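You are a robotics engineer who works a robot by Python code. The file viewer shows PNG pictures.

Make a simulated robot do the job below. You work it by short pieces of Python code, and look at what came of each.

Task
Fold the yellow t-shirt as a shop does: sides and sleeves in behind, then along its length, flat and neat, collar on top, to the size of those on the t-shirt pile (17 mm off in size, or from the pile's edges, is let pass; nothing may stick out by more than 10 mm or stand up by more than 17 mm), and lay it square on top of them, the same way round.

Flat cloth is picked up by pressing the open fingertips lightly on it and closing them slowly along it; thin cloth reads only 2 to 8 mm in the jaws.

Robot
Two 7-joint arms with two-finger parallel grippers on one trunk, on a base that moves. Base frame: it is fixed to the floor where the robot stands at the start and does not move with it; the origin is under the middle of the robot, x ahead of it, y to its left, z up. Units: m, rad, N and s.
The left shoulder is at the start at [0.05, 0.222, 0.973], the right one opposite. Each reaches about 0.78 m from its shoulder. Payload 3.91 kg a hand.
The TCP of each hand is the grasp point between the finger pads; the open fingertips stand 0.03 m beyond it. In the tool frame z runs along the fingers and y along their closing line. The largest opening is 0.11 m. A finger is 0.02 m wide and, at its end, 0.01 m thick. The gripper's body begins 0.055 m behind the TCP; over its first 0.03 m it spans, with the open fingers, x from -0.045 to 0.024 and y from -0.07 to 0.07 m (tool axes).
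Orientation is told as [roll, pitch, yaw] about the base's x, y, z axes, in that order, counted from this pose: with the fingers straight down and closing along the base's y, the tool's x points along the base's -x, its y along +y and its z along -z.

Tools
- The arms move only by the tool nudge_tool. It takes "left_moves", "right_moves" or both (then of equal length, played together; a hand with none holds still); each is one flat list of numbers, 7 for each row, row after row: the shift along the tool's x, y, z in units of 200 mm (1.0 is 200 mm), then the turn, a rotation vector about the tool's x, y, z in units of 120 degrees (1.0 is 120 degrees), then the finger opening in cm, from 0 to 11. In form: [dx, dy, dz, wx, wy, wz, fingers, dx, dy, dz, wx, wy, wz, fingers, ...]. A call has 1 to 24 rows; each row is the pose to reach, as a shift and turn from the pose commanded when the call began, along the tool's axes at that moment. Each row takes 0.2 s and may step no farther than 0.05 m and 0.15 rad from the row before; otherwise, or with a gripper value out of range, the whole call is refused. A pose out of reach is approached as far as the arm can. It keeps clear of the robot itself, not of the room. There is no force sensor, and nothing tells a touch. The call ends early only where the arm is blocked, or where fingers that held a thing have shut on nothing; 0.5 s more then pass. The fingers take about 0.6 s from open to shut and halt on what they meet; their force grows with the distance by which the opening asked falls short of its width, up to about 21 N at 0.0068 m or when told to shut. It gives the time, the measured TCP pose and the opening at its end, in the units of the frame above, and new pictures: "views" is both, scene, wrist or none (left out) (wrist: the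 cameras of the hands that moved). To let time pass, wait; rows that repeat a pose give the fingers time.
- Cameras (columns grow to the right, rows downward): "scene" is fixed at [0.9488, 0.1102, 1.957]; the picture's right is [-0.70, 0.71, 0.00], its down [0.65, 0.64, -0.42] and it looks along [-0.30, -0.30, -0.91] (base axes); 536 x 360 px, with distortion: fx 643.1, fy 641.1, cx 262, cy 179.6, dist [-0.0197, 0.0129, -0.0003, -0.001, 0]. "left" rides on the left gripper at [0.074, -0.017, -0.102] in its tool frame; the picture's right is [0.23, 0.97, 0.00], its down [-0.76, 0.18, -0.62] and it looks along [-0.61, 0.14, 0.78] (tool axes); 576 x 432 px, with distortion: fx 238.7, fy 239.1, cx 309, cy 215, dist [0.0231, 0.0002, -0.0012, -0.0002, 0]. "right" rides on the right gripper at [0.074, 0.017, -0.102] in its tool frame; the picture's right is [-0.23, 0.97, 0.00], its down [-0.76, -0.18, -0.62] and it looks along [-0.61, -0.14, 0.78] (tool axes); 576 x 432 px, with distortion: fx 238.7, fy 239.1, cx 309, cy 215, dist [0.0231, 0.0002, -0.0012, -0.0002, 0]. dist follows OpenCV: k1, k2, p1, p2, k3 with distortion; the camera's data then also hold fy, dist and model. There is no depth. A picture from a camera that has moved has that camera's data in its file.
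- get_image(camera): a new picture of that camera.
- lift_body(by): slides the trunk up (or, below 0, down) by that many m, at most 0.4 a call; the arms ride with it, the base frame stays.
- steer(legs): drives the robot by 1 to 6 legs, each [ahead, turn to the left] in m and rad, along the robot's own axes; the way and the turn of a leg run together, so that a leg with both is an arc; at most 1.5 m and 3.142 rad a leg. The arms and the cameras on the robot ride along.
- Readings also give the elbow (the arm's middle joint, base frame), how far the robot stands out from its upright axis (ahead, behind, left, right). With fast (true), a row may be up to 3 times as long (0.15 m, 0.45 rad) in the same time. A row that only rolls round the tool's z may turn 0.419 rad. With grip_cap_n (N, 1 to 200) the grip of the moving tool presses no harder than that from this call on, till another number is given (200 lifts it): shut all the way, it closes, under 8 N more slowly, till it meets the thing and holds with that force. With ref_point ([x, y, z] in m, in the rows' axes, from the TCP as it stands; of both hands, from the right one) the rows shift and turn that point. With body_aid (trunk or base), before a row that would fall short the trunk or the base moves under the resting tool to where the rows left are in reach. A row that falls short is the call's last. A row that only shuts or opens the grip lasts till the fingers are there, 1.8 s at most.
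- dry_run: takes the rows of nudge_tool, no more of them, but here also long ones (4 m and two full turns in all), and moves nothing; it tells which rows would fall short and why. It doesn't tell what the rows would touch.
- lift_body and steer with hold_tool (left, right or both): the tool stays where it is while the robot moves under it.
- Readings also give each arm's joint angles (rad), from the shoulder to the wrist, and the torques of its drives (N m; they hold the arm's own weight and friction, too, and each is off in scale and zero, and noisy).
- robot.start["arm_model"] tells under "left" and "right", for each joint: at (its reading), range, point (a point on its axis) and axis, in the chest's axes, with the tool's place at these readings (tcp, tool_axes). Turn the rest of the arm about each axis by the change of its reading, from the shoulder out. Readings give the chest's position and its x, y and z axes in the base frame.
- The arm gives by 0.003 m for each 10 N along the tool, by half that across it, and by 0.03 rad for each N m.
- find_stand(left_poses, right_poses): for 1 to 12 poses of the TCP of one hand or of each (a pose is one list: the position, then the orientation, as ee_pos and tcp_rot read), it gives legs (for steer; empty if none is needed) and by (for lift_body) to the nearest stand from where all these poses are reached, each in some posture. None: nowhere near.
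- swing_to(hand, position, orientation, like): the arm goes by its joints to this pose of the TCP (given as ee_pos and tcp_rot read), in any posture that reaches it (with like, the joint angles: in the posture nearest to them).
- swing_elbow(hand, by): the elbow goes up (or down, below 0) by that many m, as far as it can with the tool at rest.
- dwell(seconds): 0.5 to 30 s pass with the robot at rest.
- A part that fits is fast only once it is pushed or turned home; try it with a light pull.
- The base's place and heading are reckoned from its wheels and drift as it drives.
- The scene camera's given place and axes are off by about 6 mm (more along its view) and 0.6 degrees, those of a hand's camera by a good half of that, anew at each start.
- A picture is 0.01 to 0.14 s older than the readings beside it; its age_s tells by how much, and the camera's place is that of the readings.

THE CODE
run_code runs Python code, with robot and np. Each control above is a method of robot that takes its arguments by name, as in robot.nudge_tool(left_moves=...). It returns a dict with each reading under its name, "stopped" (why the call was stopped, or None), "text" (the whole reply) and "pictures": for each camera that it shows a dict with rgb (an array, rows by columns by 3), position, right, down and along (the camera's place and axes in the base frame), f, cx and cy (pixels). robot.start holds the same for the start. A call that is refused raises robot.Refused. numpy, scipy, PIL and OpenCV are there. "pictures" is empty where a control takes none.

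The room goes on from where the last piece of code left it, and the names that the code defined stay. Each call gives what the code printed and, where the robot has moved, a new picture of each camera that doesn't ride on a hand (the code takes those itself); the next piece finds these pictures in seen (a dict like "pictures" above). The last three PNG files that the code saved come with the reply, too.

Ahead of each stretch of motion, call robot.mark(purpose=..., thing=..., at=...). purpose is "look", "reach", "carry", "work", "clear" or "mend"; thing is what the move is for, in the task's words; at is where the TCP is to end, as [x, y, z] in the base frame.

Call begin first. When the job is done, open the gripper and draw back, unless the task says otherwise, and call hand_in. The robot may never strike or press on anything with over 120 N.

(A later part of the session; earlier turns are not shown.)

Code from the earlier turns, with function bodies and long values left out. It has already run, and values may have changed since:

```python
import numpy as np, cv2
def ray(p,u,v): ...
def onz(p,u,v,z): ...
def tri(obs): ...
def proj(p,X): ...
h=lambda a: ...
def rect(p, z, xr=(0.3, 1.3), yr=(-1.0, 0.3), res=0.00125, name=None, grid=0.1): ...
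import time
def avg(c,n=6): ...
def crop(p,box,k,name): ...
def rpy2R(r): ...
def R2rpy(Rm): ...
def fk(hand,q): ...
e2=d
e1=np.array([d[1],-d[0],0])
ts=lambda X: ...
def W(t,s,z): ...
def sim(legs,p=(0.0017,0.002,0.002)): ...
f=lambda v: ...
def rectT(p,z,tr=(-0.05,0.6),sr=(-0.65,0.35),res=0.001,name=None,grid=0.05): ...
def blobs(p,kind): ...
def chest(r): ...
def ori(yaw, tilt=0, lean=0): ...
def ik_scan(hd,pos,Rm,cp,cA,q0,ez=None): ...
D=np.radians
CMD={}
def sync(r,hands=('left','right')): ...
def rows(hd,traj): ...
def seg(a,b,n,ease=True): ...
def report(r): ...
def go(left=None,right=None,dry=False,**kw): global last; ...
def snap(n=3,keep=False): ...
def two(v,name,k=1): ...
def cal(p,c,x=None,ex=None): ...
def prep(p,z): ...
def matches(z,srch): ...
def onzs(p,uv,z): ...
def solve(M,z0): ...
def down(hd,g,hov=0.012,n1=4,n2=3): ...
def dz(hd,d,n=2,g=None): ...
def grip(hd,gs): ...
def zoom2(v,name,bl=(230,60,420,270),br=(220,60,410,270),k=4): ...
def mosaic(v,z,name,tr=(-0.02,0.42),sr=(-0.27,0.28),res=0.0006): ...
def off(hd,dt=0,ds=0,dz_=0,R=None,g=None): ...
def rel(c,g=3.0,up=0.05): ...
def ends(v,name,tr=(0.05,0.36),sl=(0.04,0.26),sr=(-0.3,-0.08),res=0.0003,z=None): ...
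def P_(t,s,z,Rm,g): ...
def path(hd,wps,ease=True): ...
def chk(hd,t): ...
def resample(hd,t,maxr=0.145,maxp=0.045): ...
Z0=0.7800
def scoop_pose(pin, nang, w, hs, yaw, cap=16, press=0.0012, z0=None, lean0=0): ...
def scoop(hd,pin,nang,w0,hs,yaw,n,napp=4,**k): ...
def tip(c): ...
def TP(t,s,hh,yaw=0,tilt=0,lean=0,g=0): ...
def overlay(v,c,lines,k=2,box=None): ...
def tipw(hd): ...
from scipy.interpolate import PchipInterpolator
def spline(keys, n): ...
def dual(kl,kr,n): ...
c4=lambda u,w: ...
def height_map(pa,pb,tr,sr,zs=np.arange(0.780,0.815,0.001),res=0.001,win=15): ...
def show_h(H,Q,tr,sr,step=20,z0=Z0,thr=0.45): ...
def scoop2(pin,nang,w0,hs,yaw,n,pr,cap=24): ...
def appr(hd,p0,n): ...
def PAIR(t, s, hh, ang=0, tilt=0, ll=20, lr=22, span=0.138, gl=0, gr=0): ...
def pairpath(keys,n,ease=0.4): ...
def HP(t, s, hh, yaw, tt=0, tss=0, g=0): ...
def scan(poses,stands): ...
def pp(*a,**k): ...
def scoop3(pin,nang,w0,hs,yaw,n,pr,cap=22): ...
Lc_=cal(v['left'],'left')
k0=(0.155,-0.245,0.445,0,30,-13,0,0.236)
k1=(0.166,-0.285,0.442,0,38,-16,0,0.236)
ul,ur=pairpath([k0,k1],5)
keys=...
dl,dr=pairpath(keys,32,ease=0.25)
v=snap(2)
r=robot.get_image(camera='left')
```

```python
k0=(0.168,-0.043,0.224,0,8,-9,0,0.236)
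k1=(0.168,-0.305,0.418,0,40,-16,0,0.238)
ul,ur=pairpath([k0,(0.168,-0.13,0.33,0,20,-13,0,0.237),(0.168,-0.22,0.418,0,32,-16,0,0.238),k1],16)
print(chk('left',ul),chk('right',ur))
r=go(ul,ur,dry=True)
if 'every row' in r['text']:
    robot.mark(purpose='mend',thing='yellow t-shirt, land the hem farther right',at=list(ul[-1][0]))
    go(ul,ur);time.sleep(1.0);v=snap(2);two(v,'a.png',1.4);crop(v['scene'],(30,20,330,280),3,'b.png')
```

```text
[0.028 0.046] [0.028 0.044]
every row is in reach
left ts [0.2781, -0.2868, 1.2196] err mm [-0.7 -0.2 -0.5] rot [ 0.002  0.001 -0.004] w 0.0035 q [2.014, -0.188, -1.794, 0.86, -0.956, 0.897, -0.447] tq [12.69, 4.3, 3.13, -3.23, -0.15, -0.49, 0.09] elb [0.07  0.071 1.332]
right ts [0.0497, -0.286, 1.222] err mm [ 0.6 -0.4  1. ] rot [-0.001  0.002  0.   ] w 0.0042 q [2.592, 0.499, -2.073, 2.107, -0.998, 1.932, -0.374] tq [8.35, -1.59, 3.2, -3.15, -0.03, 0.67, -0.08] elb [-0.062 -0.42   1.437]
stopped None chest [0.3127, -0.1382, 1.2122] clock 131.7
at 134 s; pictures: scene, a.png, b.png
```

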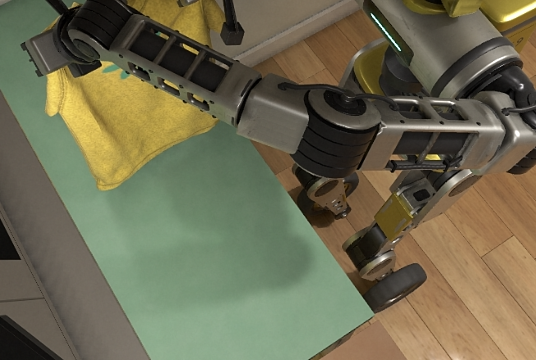

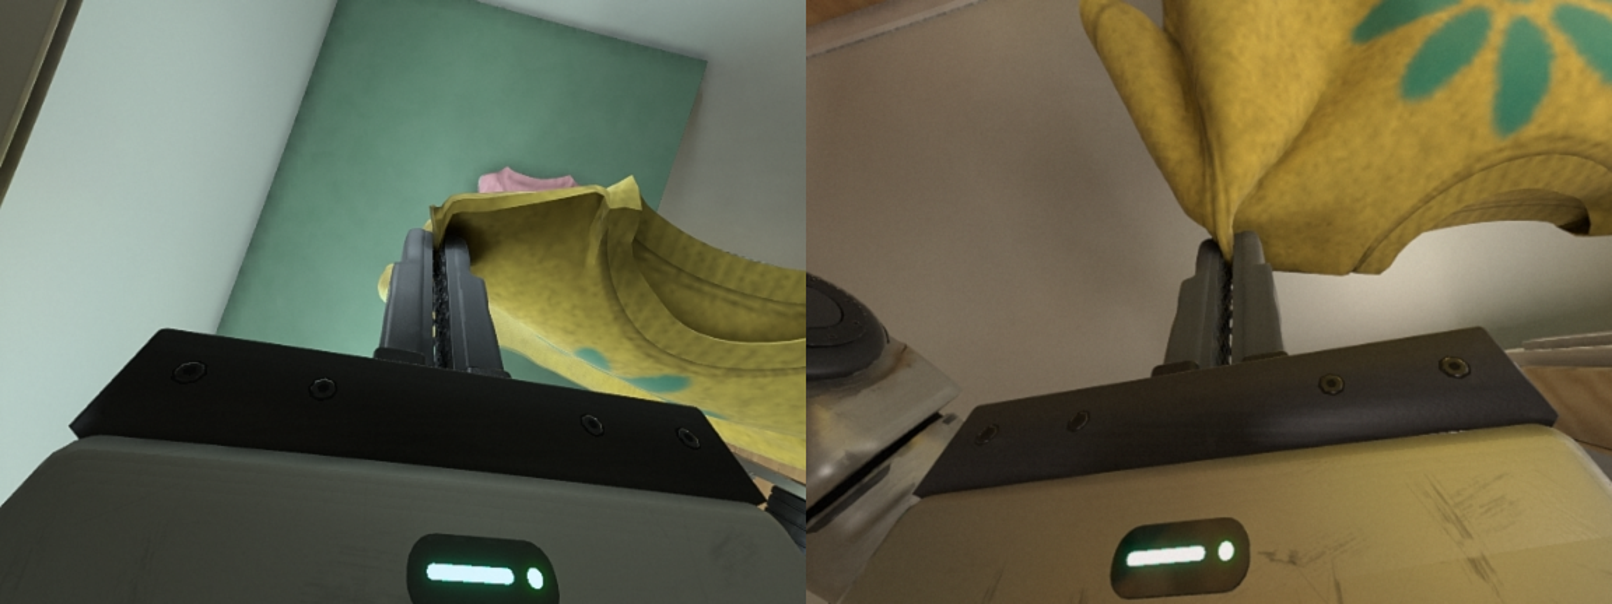

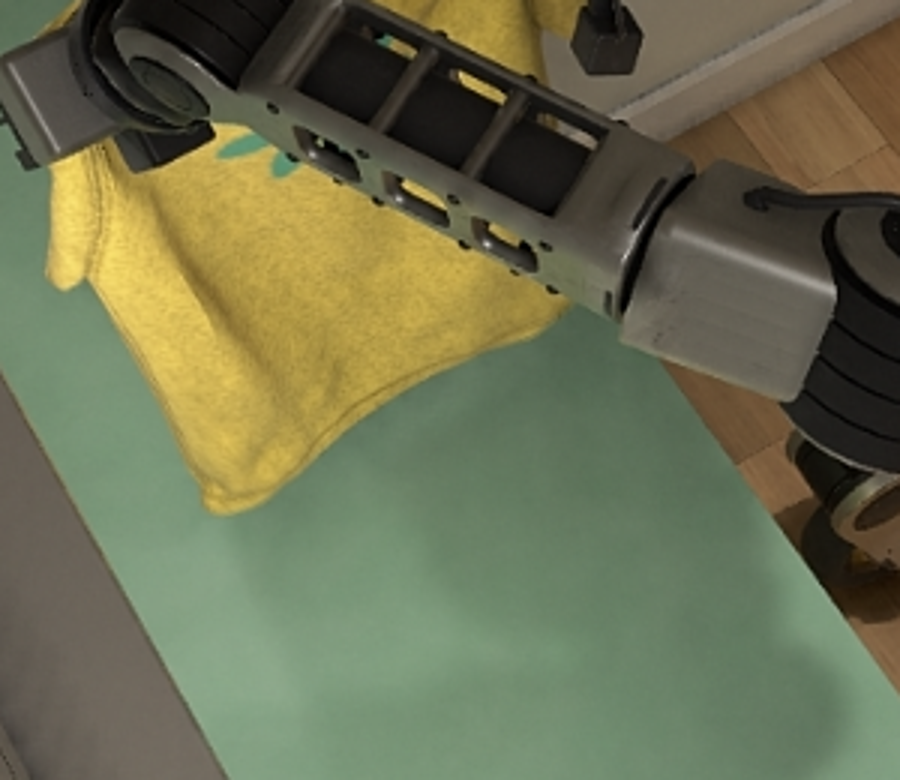

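```python
keys=[k1,(0.168,-0.300,0.396,0,40,-16,0,0.238),(0.168,-0.245,0.358,0,32,-15,0,0.238),(0.168,-0.08,0.20,0,8,-9,0,0.238),(0.168,0.06,0.07,0,-8,-6,0,0.238),(0.168,0.115,0.030,0,-12,-5,0,0.238)]
dl,dr=pairpath(keys,30,ease=0.25)
r2=go([dl[i] for i in range(1,30,2)],[dr[i] for i in range(1,30,2)],dry=True)
robot.mark(purpose='mend',thing='yellow t-shirt, lay it out on its face',at=list(dl[-1][0]))
go(dl[:23],dr[:23]);v=snap(2);two(v,'a.png',1.4);crop(v['scene'],(70,100,370,360),3,'b.png');print(tip(CMD['left']))
```

```text
every row is in reach
left ts [0.2833, 0.0181, 0.9149] err mm [-0.2  0.2  0.9] rot [ 0.007 -0.    -0.003] w 0.0035 q [1.714, 0.239, -2.206, 1.309, -1.405, 1.045, -0.524] tq [13.11, -0.14, 3.75, -2.32, -0.27, 0.06, 0.06] elb [0.103 0.2   1.243]
right ts [0.0487, 0.017, 0.915] err mm [-0.5 -0.8  0.7] rot [0.001 0.002 0.001] w 0.0042 q [1.826, -0.185, -2.147, 1.768, -1.422, 0.852, 0.223] tq [10.09, 1.31, 4.59, -0.85, 0.18, -0.04, -0.12] elb [ 0.079 -0.228  1.276]
stopped None chest [0.3126, -0.1383, 1.2134] clock 140.1
[0.287 0.02  0.884]
at 140 s; pictures: scene, a.png, b.png
```

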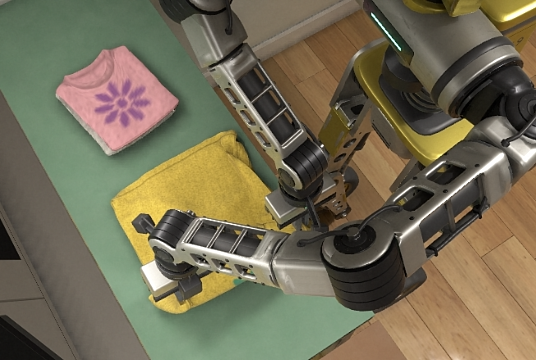

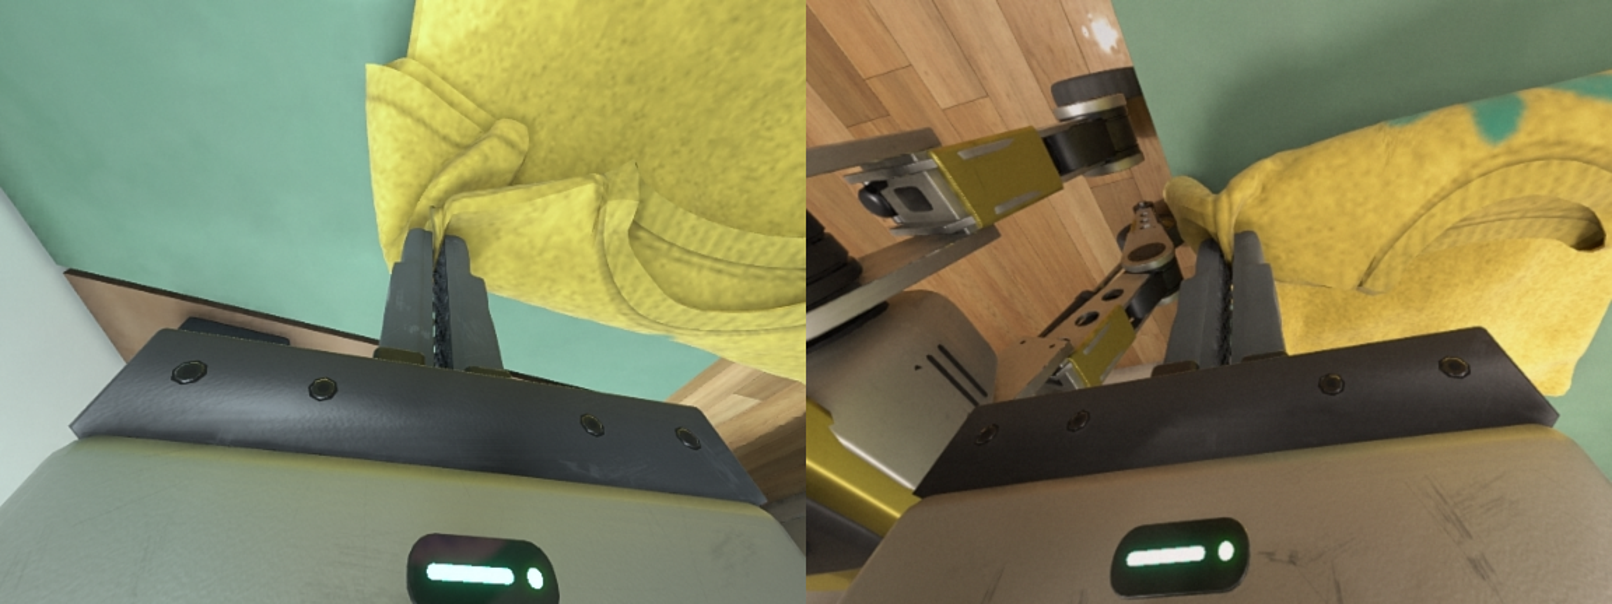

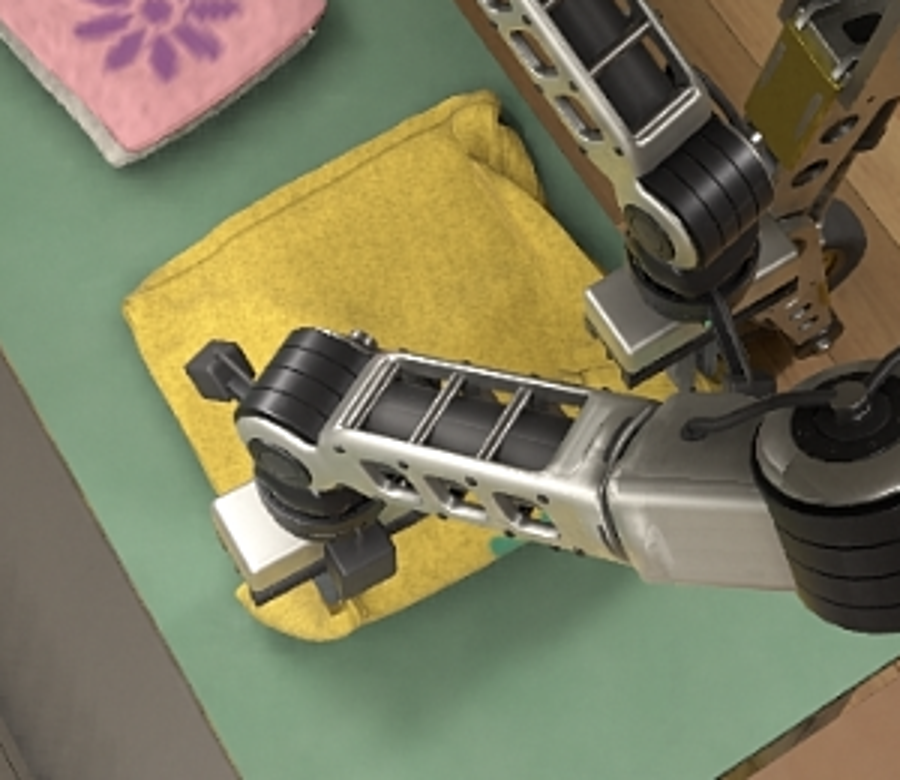

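```python
poses=dict(now=PAIR(0.168,0.02,0.104,0,0,-7,0,0.238),end=PAIR(0.168,0.125,0.03,0,35,-5,-5,0.238))
scan(poses,((0,0,-0.13),(0,10,-0.13),(0,18,-0.13),(0.02,18,-0.13)))
```

```text
-- 0 0 -0.13 [-0.254 -0.063  1.083]
   left now [ 1.94  0.35 -2.08  1.39 -1.25  1.21 -0.61] 0.0 0.0 [0.079 0.232 1.176]
   left end [ 1.61  0.87 -1.96  1.36 -0.85  0.92 -1.35] 0.0 0.0 [0.02  0.364 1.085]
   right now [ 2.05 -0.11 -1.89  1.76 -1.13  1.15  0.08] 0.0 0.0 [ 0.053 -0.248  1.213]
   right end [ 1.35 -0.4  -1.57  1.23 -1.71  1.64  0.07] 0.029 0.55 [ 0.052 -0.163  1.024]
-- 0 10 -0.13 [-0.254 -0.063  1.083]
   left now [ 1.86  0.09 -2.01  1.14 -1.21  1.25 -0.75] 0.0 0.0 [0.051 0.21  1.161]
   left end [ 1.53  0.57 -1.84  1.12 -0.86  1.03 -1.39] 0.0 0.0 [0.005 0.342 1.067]
   right now [ 2.09  0.06 -1.95  1.91 -1.15  1.11  0.21] 0.0 0.0 [ 0.086 -0.24   1.224]
   right end [ 1.35 -0.4  -1.57  1.09 -1.67  1.84  0.11] 0.017 0.32 [ 0.065 -0.109  1.026]
-- 0 18 -0.13 [-0.254 -0.063  1.083]
   left now [ 1.81 -0.14 -1.97  0.9  -1.19  1.3  -0.88] 0.0 0.0 [0.026 0.184 1.144]
   left end [ 1.48  0.31 -1.77  0.87 -0.87  1.13 -1.47] 0.0 0.0 [-0.007  0.311  1.053]
   right now [ 2.13  0.19 -2.01  2.02 -1.17  1.08  0.31] 0.0 0.0 [ 0.111 -0.231  1.232]
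   right end [ 1.34 -0.4  -1.58  0.95 -1.66  1.99  0.12] 0.007 0.12 [ 0.068 -0.064  1.023]
-- 0.02 18 -0.13 [-0.234 -0.061  1.083]
   left now [ 1.84 -0.09 -1.97  1.05 -1.21  1.27 -0.79] 0.0 0.0 [0.042 0.202 1.155]
   left end [ 1.5   0.39 -1.8   1.04 -0.89  1.07 -1.4 ] 0.0 0.0 [0.    0.334 1.059]
   right now [ 2.14  0.17 -1.98  2.08 -1.18  1.07  0.39] 0.0 0.0 [ 0.128 -0.225  1.235]
   right end [ 1.33 -0.4  -1.58  1.01 -1.63  2.    0.19] 0.007 0.11 [ 0.087 -0.062  1.019]
at 140 s; pictures: none, as the robot has not moved
```

```python
c=(tip(CMD['left'])+tip(CMD['right']))/2
keys=[(0.168,c[1],c[2]-Z0,0,-4,-7,0,0.238),(0.168,0.085,0.060,0,-8,-4,0,0.238),(0.168,0.128,0.028,0,-10,0,0,0.238)]
dl,dr=pairpath(keys,9)
r=go(dl,dr,dry=True)
if 'every row' in r['text']:
    go(dl,dr);v=snap(2);two(v,'a.png',1.4);mosaic(v,0.787,'b.png',tr=(-0.04,0.4),sr=(-0.32,0.25))
```

```text
every row is in reach
left ts [0.2865, 0.1242, 0.8381] err mm [-0.2  1.5  0.6] rot [ 0.006 -0.001  0.   ] w 0.0035 q [1.494, 0.379, -2.157, 1.129, -1.501, 1.115, -0.752] tq [13.45, 0.47, 3.31, -1.92, -0.28, 0.22, 0.1] elb [0.094 0.24  1.18 ]
right ts [0.0487, 0.1219, 0.838] err mm [-0.5 -0.8  0.5] rot [0.002 0.002 0.001] w 0.0042 q [1.286, -0.34, -1.965, 1.292, -1.78, 1.044, 0.119] tq [9.6, -2.88, 5.47, 1.5, 0.02, -0.18, -0.12] elb [ 0.059 -0.181  1.128]
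stopped None chest [0.3127, -0.1383, 1.2123] clock 142.5
at 143 s; pictures: scene, a.png, b.png
```

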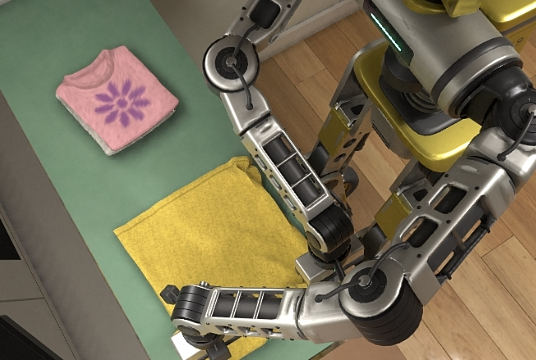

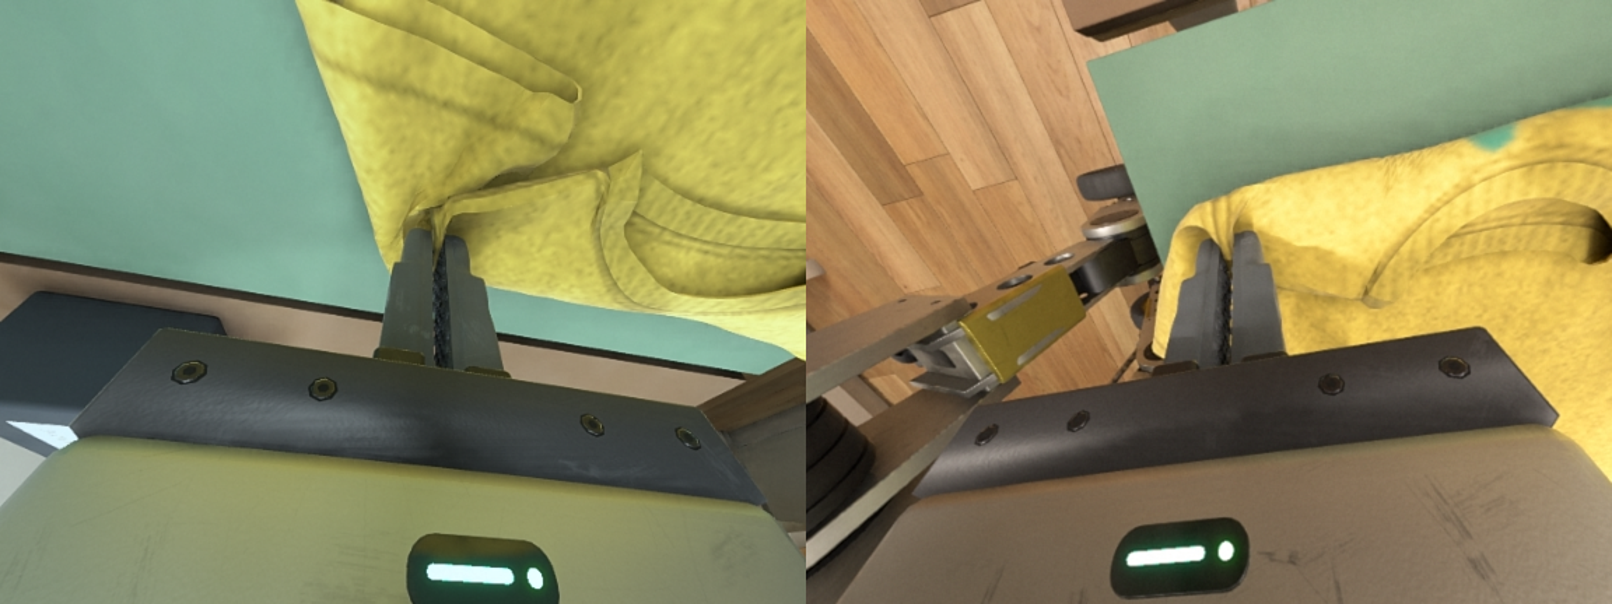

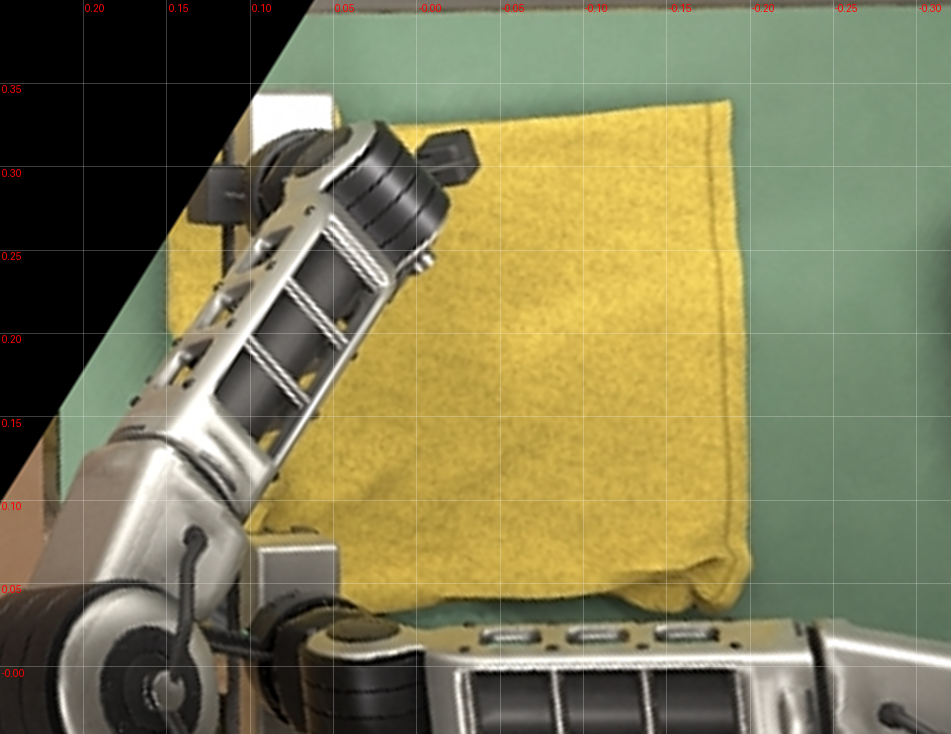

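```python
robot.mark(purpose='clear',thing='yellow t-shirt, shoulders',at=list(W(0.17,0.08,0.93)))
w=[(PAIR(0.168,0.128,0.028,0,-10,0,0,0.250,2.0,2.0),2),(PAIR(0.168,0.128,0.032,0,-10,0,0,0.262,3,3),1),(PAIR(0.168,0.126,0.075,0,-10,0,0,0.275,3,3),3)]
tl=path('left',[(a[0],n) for a,n in w]+[(HP(0.20,0.12,0.26,0,0,0,4.0),15)]);tr=path('right',[(a[1],n) for a,n in w]+[(HP(0.07,-0.16,0.26,-90,0,0,4.0),15)])
print(chk('left',tl),chk('right',tr))
r=go(tl,tr,dry=True)
if 'every row' in r['text']:
    go(tl,tr)
    r=robot.lift_body(by=-0.14);last=r;sync(r);report(r)
    v=snap(3);two(v,'a.png',1.4);mosaic(v,0.787,'b.png',tr=(-0.04,0.4),sr=(-0.32,0.25))
```

```text
[0.018 0.131] [0.028 0.015]
every row is in reach
left ts [0.2008, 0.12, 1.0711] err mm [ 0.8 -0.2  1.1] rot [ 0.003  0.002 -0.007] w 0.0387 q [1.981, 0.787, -1.943, 1.796, -1.304, 1.442, -2.171] tq [9.24, -2.14, 4.45, -1.95, -0.01, 0.18, 0.08] elb [0.025 0.346 1.294]
right ts [0.0694, -0.1612, 1.0703] err mm [-0.9 -1.1  0.3] rot [ 0.003 -0.003  0.001] w 0.039 q [1.843, 0.597, -1.667, 2.178, -1.354, 1.489, -0.047] tq [10.67, -1.01, 4.77, -1.1, 0.0, 0.0, -0.01] elb [ 0.036 -0.448  1.279]
stopped None chest [0.3126, -0.1383, 1.2116] clock 147.4
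left ts [0.2006, 0.1208, 0.9323] err mm [0. 0. 0.] rot [0. 0. 0.] w 0.0387 q [1.976, 0.791, -1.937, 1.798, -1.309, 1.445, -2.169] tq [9.3, -2.55, 3.98, -1.81, -0.07, 0.03, 0.13] elb [0.025 0.347 1.154]
right ts [0.0701, -0.1604, 0.9315] err mm [0. 0. 0.] rot [0. 0. 0.] w 0.039 q [1.845, 0.593, -1.672, 2.175, -1.354, 1.485, -0.047] tq [9.97, -0.52, 4.61, -0.67, -0.07, -0.12, -0.03] elb [ 0.037 -0.447  1.141]
stopped None chest [0.3126, -0.1383, 1.0733] clock 149.7
at 150 s; pictures: scene, a.png, b.png
```

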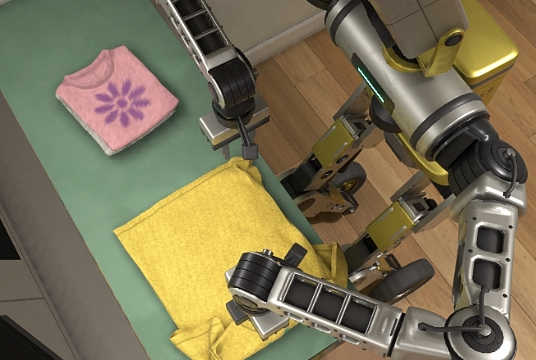

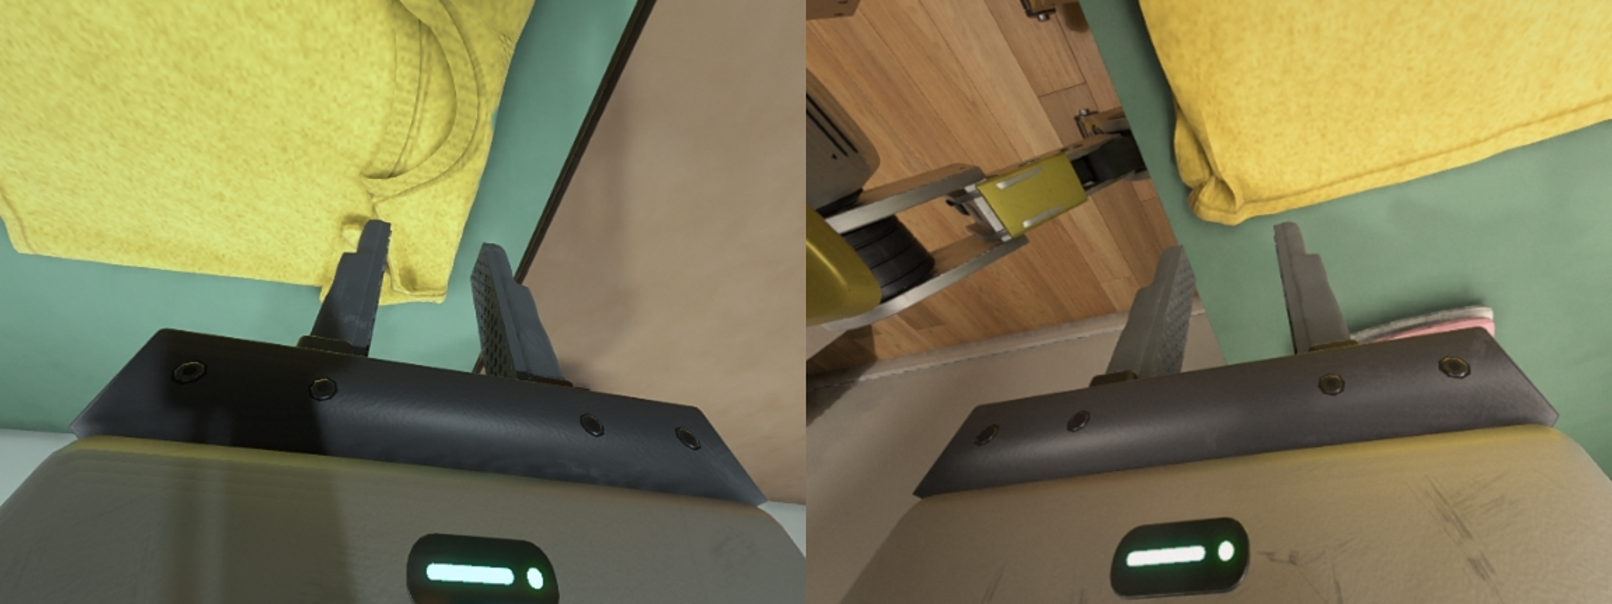

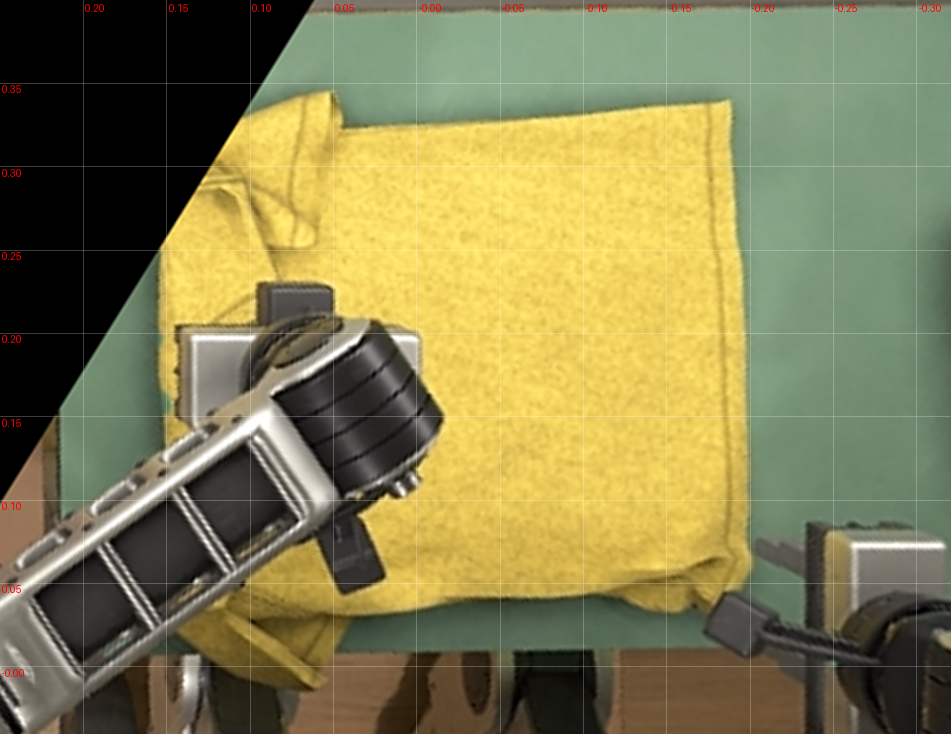

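```python
rectT(cal(v['left'],'left'),0.788,(0.08,0.36),(-0.02,0.22),0.0003,name='a.png',grid=0.02)
rectT(cal(v['right'],'right'),0.786,(0.0,0.24),(-0.24,-0.04),0.00025,name='b.png',grid=0.02)
crop(v['right'],(230,40,350,180),8,'c.png')
```

```text
at 150 s; pictures: a.png, b.png, c.png
```

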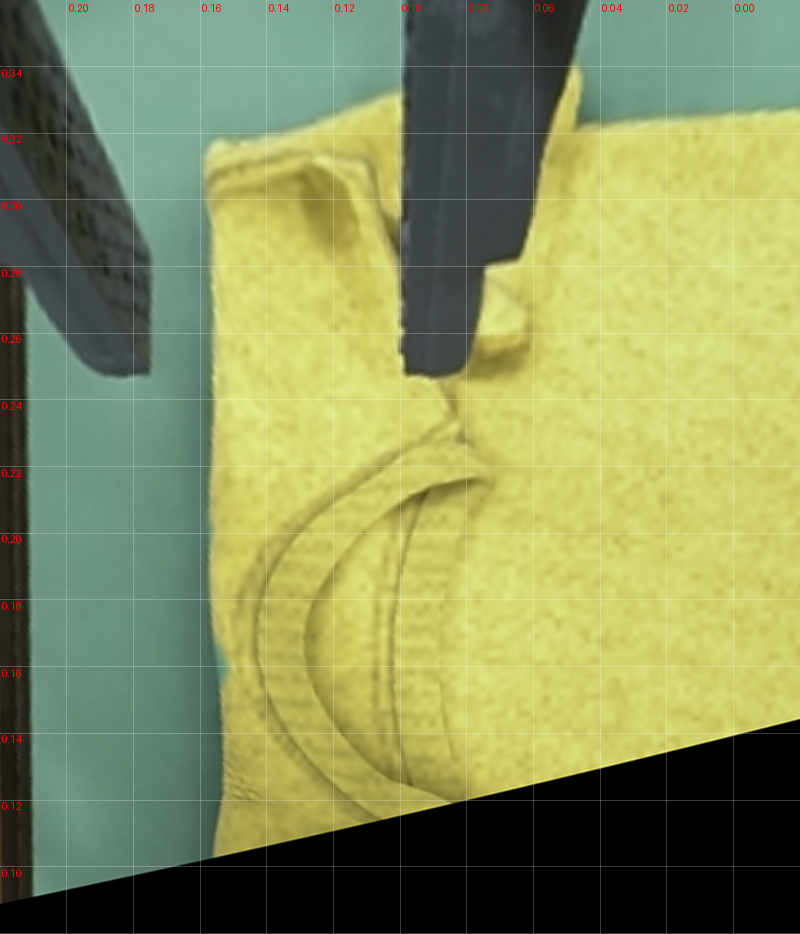

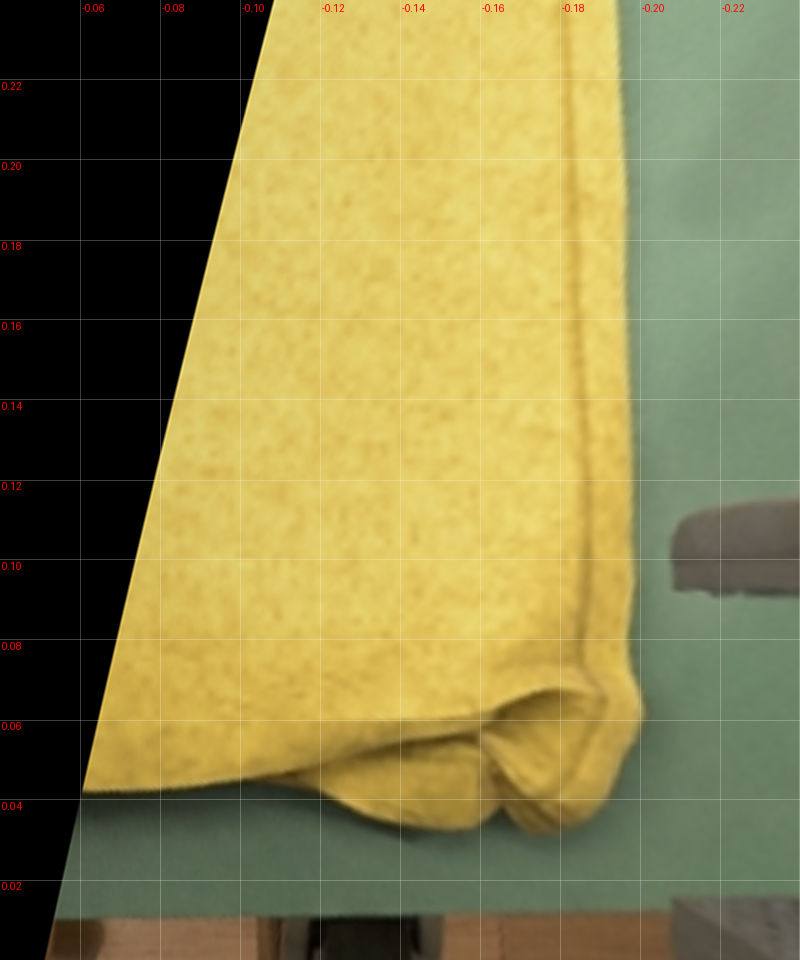

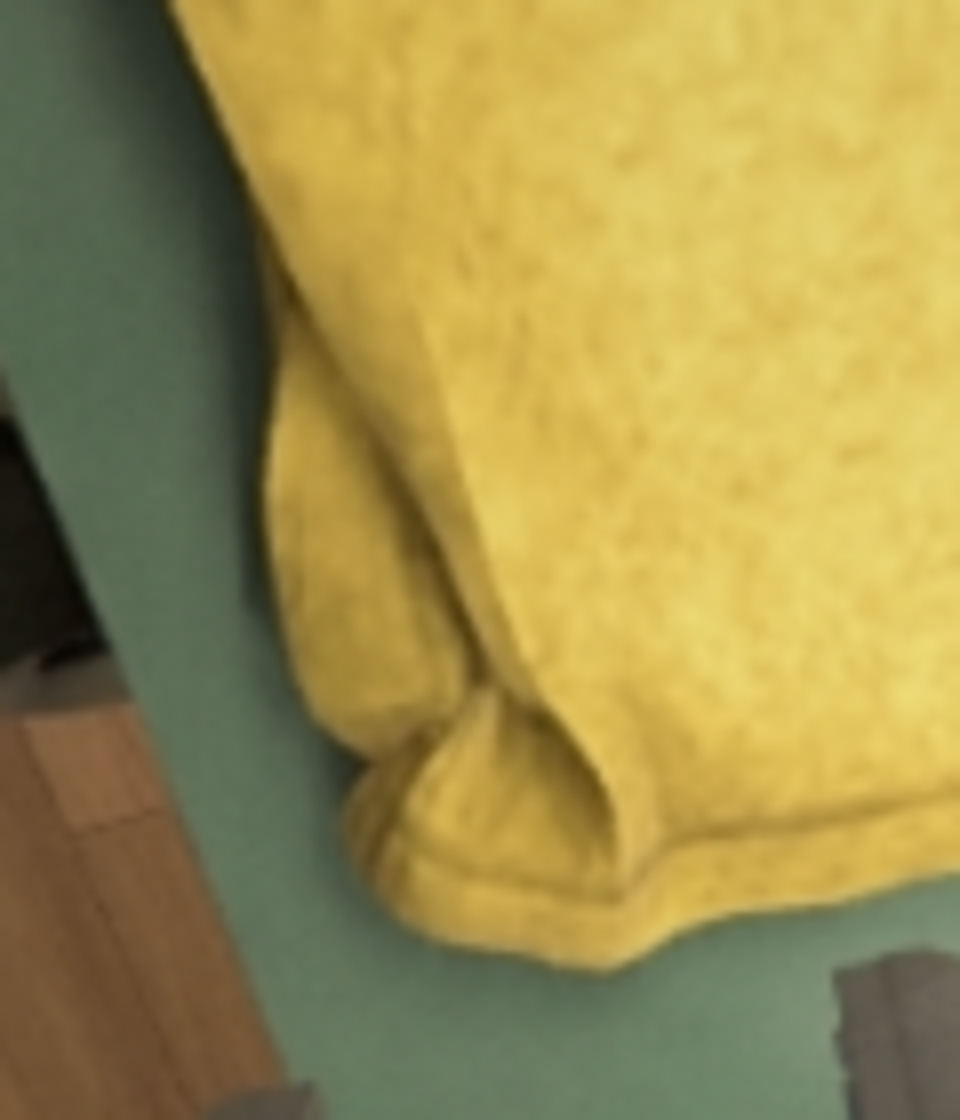

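```python
r0,cr=scoop3((0.053,-0.181),D(0),0.034,0.007,D(-90),8,(0.0008,0.0008),cap=14)
ar=appr('right',r0,9)
l0=[W(0.166,0.099,0.8123),ori(D(90)),4.0]
hov=[l0[0]+[0,0,0.025],l0[1],4.0]
al=seg(CMD['left'],hov,10,False)+seg(hov,l0,3)
cl=[[l0[0]+np.array([0,0,0.00012*(i%2)]),l0[1],g] for i,g in enumerate(list(np.linspace(4.0,0.5,9)[1:])+[0.0])]
print(chk('left',al+cl),chk('right',ar+cr),len(al),len(ar),len(cl),len(cr))
robot.mark(purpose='mend',thing='yellow t-shirt, collar and bunched hem corner',at=list(l0[0]))
r=go(al+cl,ar+cr,dry=True)
if 'every row' in r['text']:
    go(al+cl,ar+cr);v=snap(2);two(v,'a.png',1.4);zoom2(v,'b.png')
```

```text
[0.01  0.157] [0.014 0.027] 13 13 9 9
every row is in reach
Traceback (most recent call last):
  File "code65", line 12, in <module>
    go(al+cl,ar+cr);v=snap(2);two(v,'a.png',1.4);zoom2(v,'b.png')
    ~~^^^^^^^^^^^^^
  File "code10", line 31, in go
    r=robot.nudge_tool(**a,**kw);last=r
Refused: row 1 steps farther than a row can; nothing moved
at 150 s; pictures: scene
```

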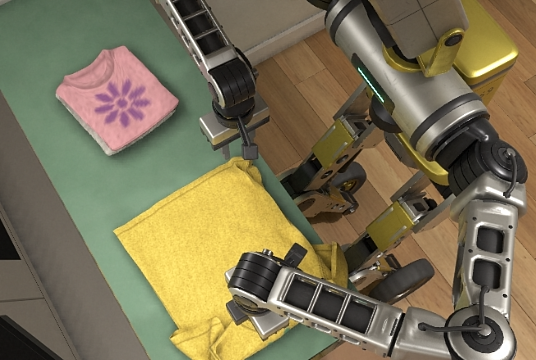

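```python
ar=appr('right',r0,11)
al=seg(CMD['left'],hov,12,False)+seg(hov,l0,3)
print(chk('left',al+cl),chk('right',ar+cr),len(al+cl))
go(al+cl,ar+cr);v=snap(2);two(v,'a.png',1.4);zoom2(v,'b.png')
```

```text
[0.01  0.131] [0.011 0.027] 24
left ts [0.1661, 0.0983, 0.8136] err mm [-0.1 -0.7  1.3] rot [-0.005 -0.006  0.002] w 0.0051 q [1.831, 0.728, -2.136, 1.929, -1.522, 1.134, -0.394] tq [7.74, -0.92, 2.85, -1.54, -0.26, 0.14, 0.07] elb [0.046 0.333 1.122]
right ts [0.0413, -0.1811, 0.812] err mm [-2.   0.3  1.6] rot [-0.002  0.002  0.004] w 0.0034 q [1.625, 0.616, -1.972, 2.429, -2.066, 1.361, 0.283] tq [8.99, 0.01, 3.24, -0.64, -0.8, 0.24, -0.05] elb [ 0.041 -0.454  1.079]
stopped None chest [0.3117, -0.1381, 1.0727] clock 159.5
at 160 s; pictures: scene, a.png, b.png
```

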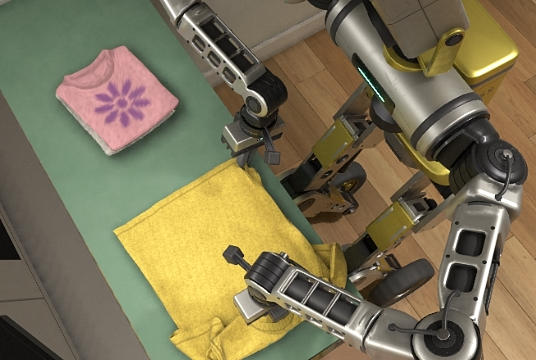

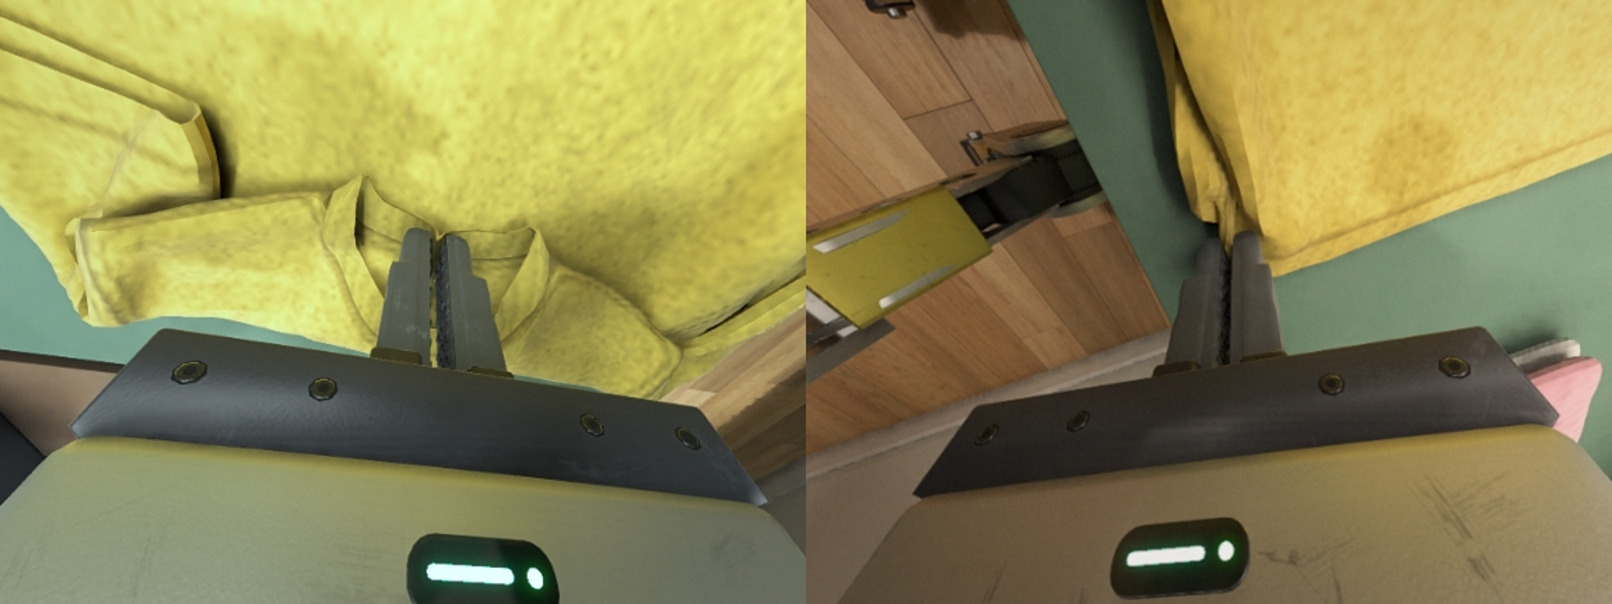

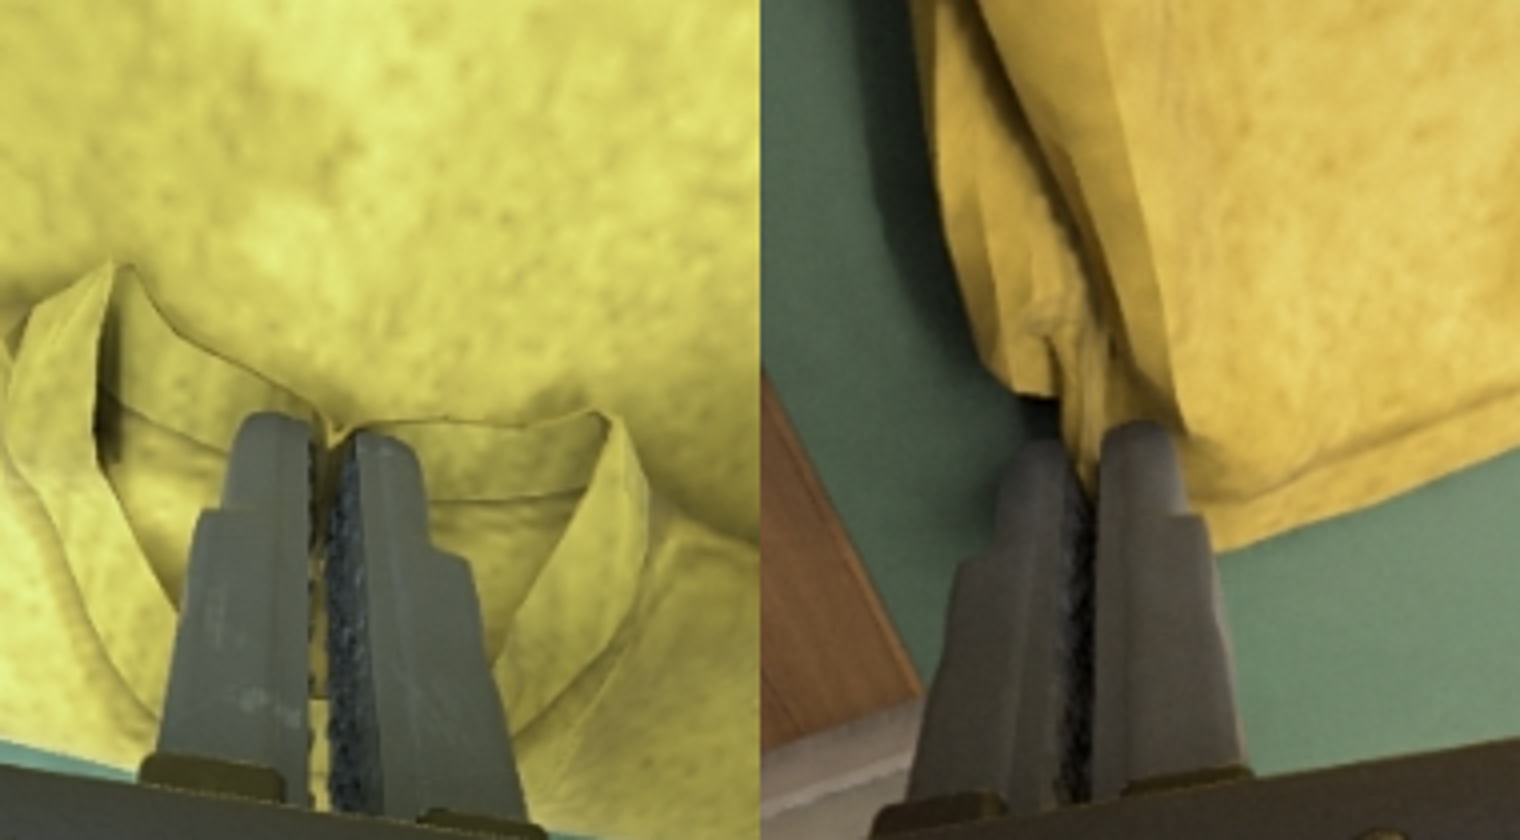

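```python
def hp_path(keys,n,ease=0.4):
    K=np.array(keys,float);d=np.r_[0,np.cumsum(np.maximum(np.linalg.norm(np.diff(K[:,:3],axis=0),axis=1),1e-3))];d/=d[-1]
    k=np.arange(1,n+1)/n;k=(1-ease)*k+ease*(3*k*k-2*k**3)
    return [HP(*x) for x in PchipInterpolator(d,K)(k)]
print(tip(CMD['right']))
tl=hp_path([(0.166,0.099,0.003,90,0,0,0),(0.166,0.115,0.04,90,0,-8,0),(0.166,0.165,0.066,90,0,-25,0),(0.166,0.212,0.048,90,0,-42,0),(0.166,0.232,0.024,90,0,-50,0)],14)
tr=hp_path([(0.0505,-0.181,0.001,-90,14,0,0),(0.04,-0.186,0.02,-90,8,0,0),(0.012,-0.203,0.032,-90,0,0,0)],14)
print(chk('left',tl),chk('right',tr))
r=go(tl,tr,dry=True)
if 'every row' in r['text']:
    robot.mark(purpose='mend',thing='yellow t-shirt, turn the collar forward and pull the corner out',at=list(tl[-1][0]))
    go(tl,tr);v=snap(2);two(v,'a.png',1.4);mosaic(v,0.787,'b.png',tr=(-0.04,0.4),sr=(-0.32,0.25))
```

```text
[ 0.051 -0.181  0.781]
[0.018 0.091] [0.004 0.021]
every row is in reach
left ts [0.1659, 0.2545, 0.8222] err mm [-0.2 -0.4 -1.1] rot [-0.     0.    -0.002] w 0.0022 q [1.532, 1.346, -1.955, 1.531, -0.597, 1.14, -1.775] tq [6.39, 0.64, 4.33, -1.89, 0.25, -0.02, 0.11] elb [-0.095  0.438  1.062]
right ts [0.0118, -0.2031, 0.8412] err mm [-0.2 -0.  -0.8] rot [ 0.002 -0.     0.002] w 0.0034 q [1.689, 0.75, -1.88, 2.445, -1.689, 1.358, 0.084] tq [8.27, -0.46, 3.4, 1.02, 0.4, 0.61, -0.1] elb [ 0.016 -0.486  1.094]
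stopped None chest [0.3127, -0.1383, 1.0727] clock 162.8
at 163 s; pictures: scene, a.png, b.png
```

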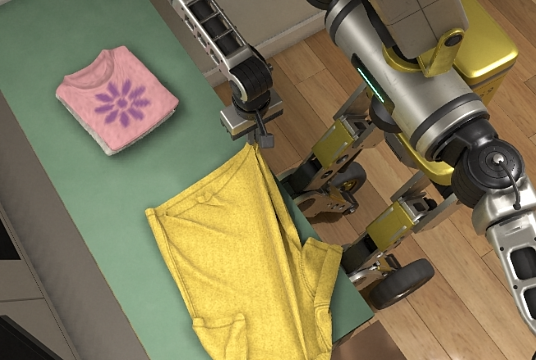

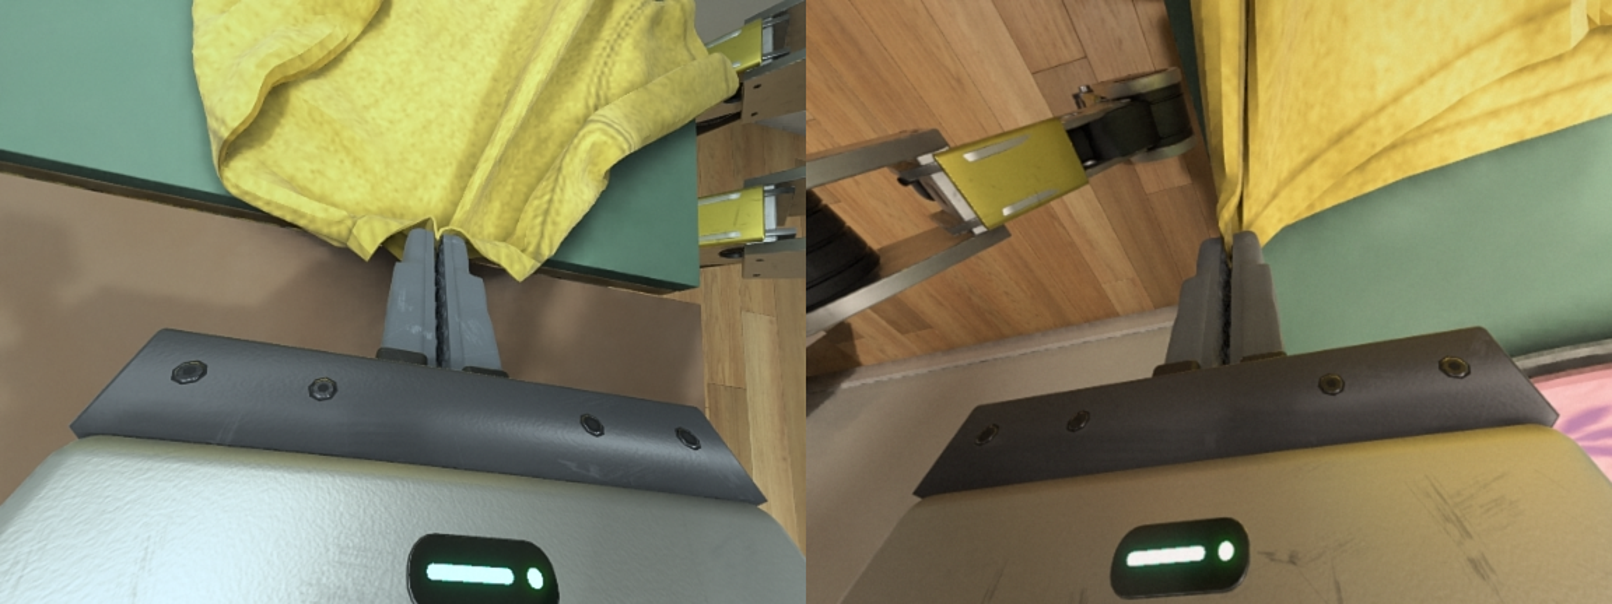

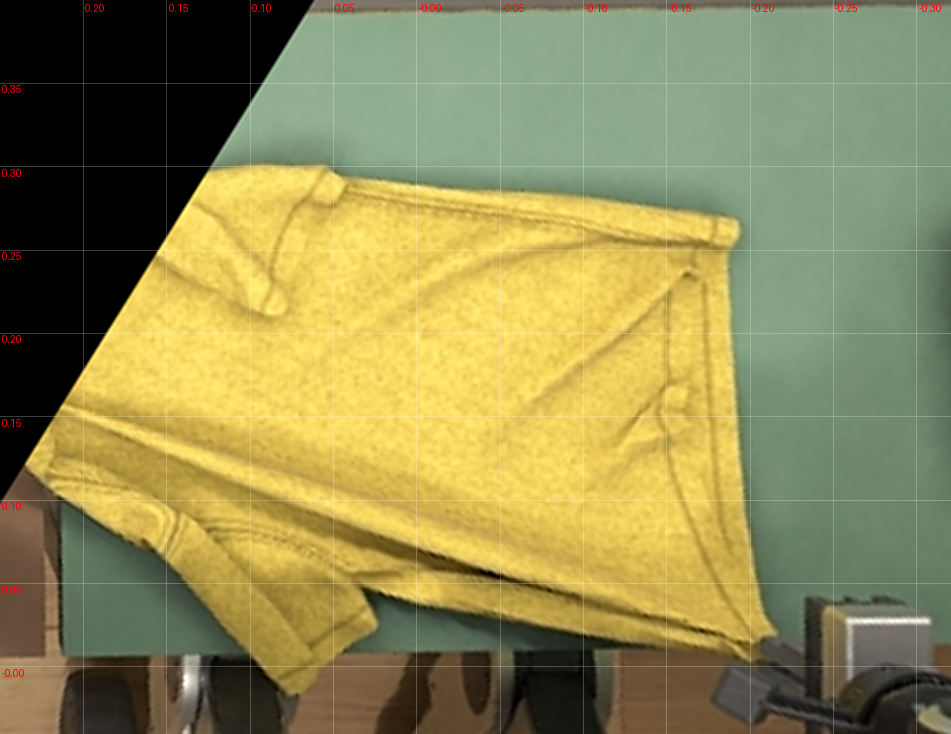

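```python
robot.mark(purpose='clear',thing='yellow t-shirt',at=list(W(0.17,0.2,0.95)))
tl=path('left',[(HP(0.166,0.222,0.020,90,0,-50,0),2),(HP(0.166,0.224,0.020,90,0,-50,3),2),(HP(0.166,0.245,0.05,90,0,-46,3.5),3),(HP(0.17,0.17,0.19,90,0,-8,4),9)])
tr=path('right',[(HP(0.025,-0.190,0.014,-90,0,0,0),2),(HP(0.023,-0.190,0.014,-90,0,0,3),2),(HP(0.018,-0.192,0.05,-90,0,0,3.5),3),(HP(0.09,-0.23,0.13,-90,0,14,4),9)])
print(chk('left',tl),chk('right',tr))
go(tl,tr);v=snap(3);two(v,'a.png',1.4);mosaic(v,0.787,'b.png',tr=(-0.04,0.4),sr=(-0.32,0.25));rectT(cal(v['right'],'right'),0.786,(-0.02,0.32),(-0.24,-0.04),0.0003,name='c.png',grid=0.02)
```

```text
[0.024 0.092] [0.016 0.034]
left ts [0.1703, 0.1739, 0.9986] err mm [ 0.2 -0.3 -1.1] rot [-0.002 -0.002  0.002] w 0.0394 q [2.122, 1.049, -1.874, 1.869, -1.169, 1.559, -0.733] tq [7.92, -2.88, 4.28, -1.83, 0.06, -0.07, 0.03] elb [-0.036  0.4    1.154]
right ts [0.0903, -0.2371, 0.9384] err mm [ 0.4  0.1 -0.7] rot [-0.005  0.001  0.004] w 0.04 q [1.813, 1.014, -1.655, 2.199, -1.295, 1.377, -0.44] tq [9.07, -1.32, 5.02, -0.57, 0.14, -0.12, -0.07] elb [-0.046 -0.536  1.113]
stopped None chest [0.3127, -0.1381, 1.0724] clock 166.6
at 167 s; pictures: scene, a.png, b.png, c.png
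```

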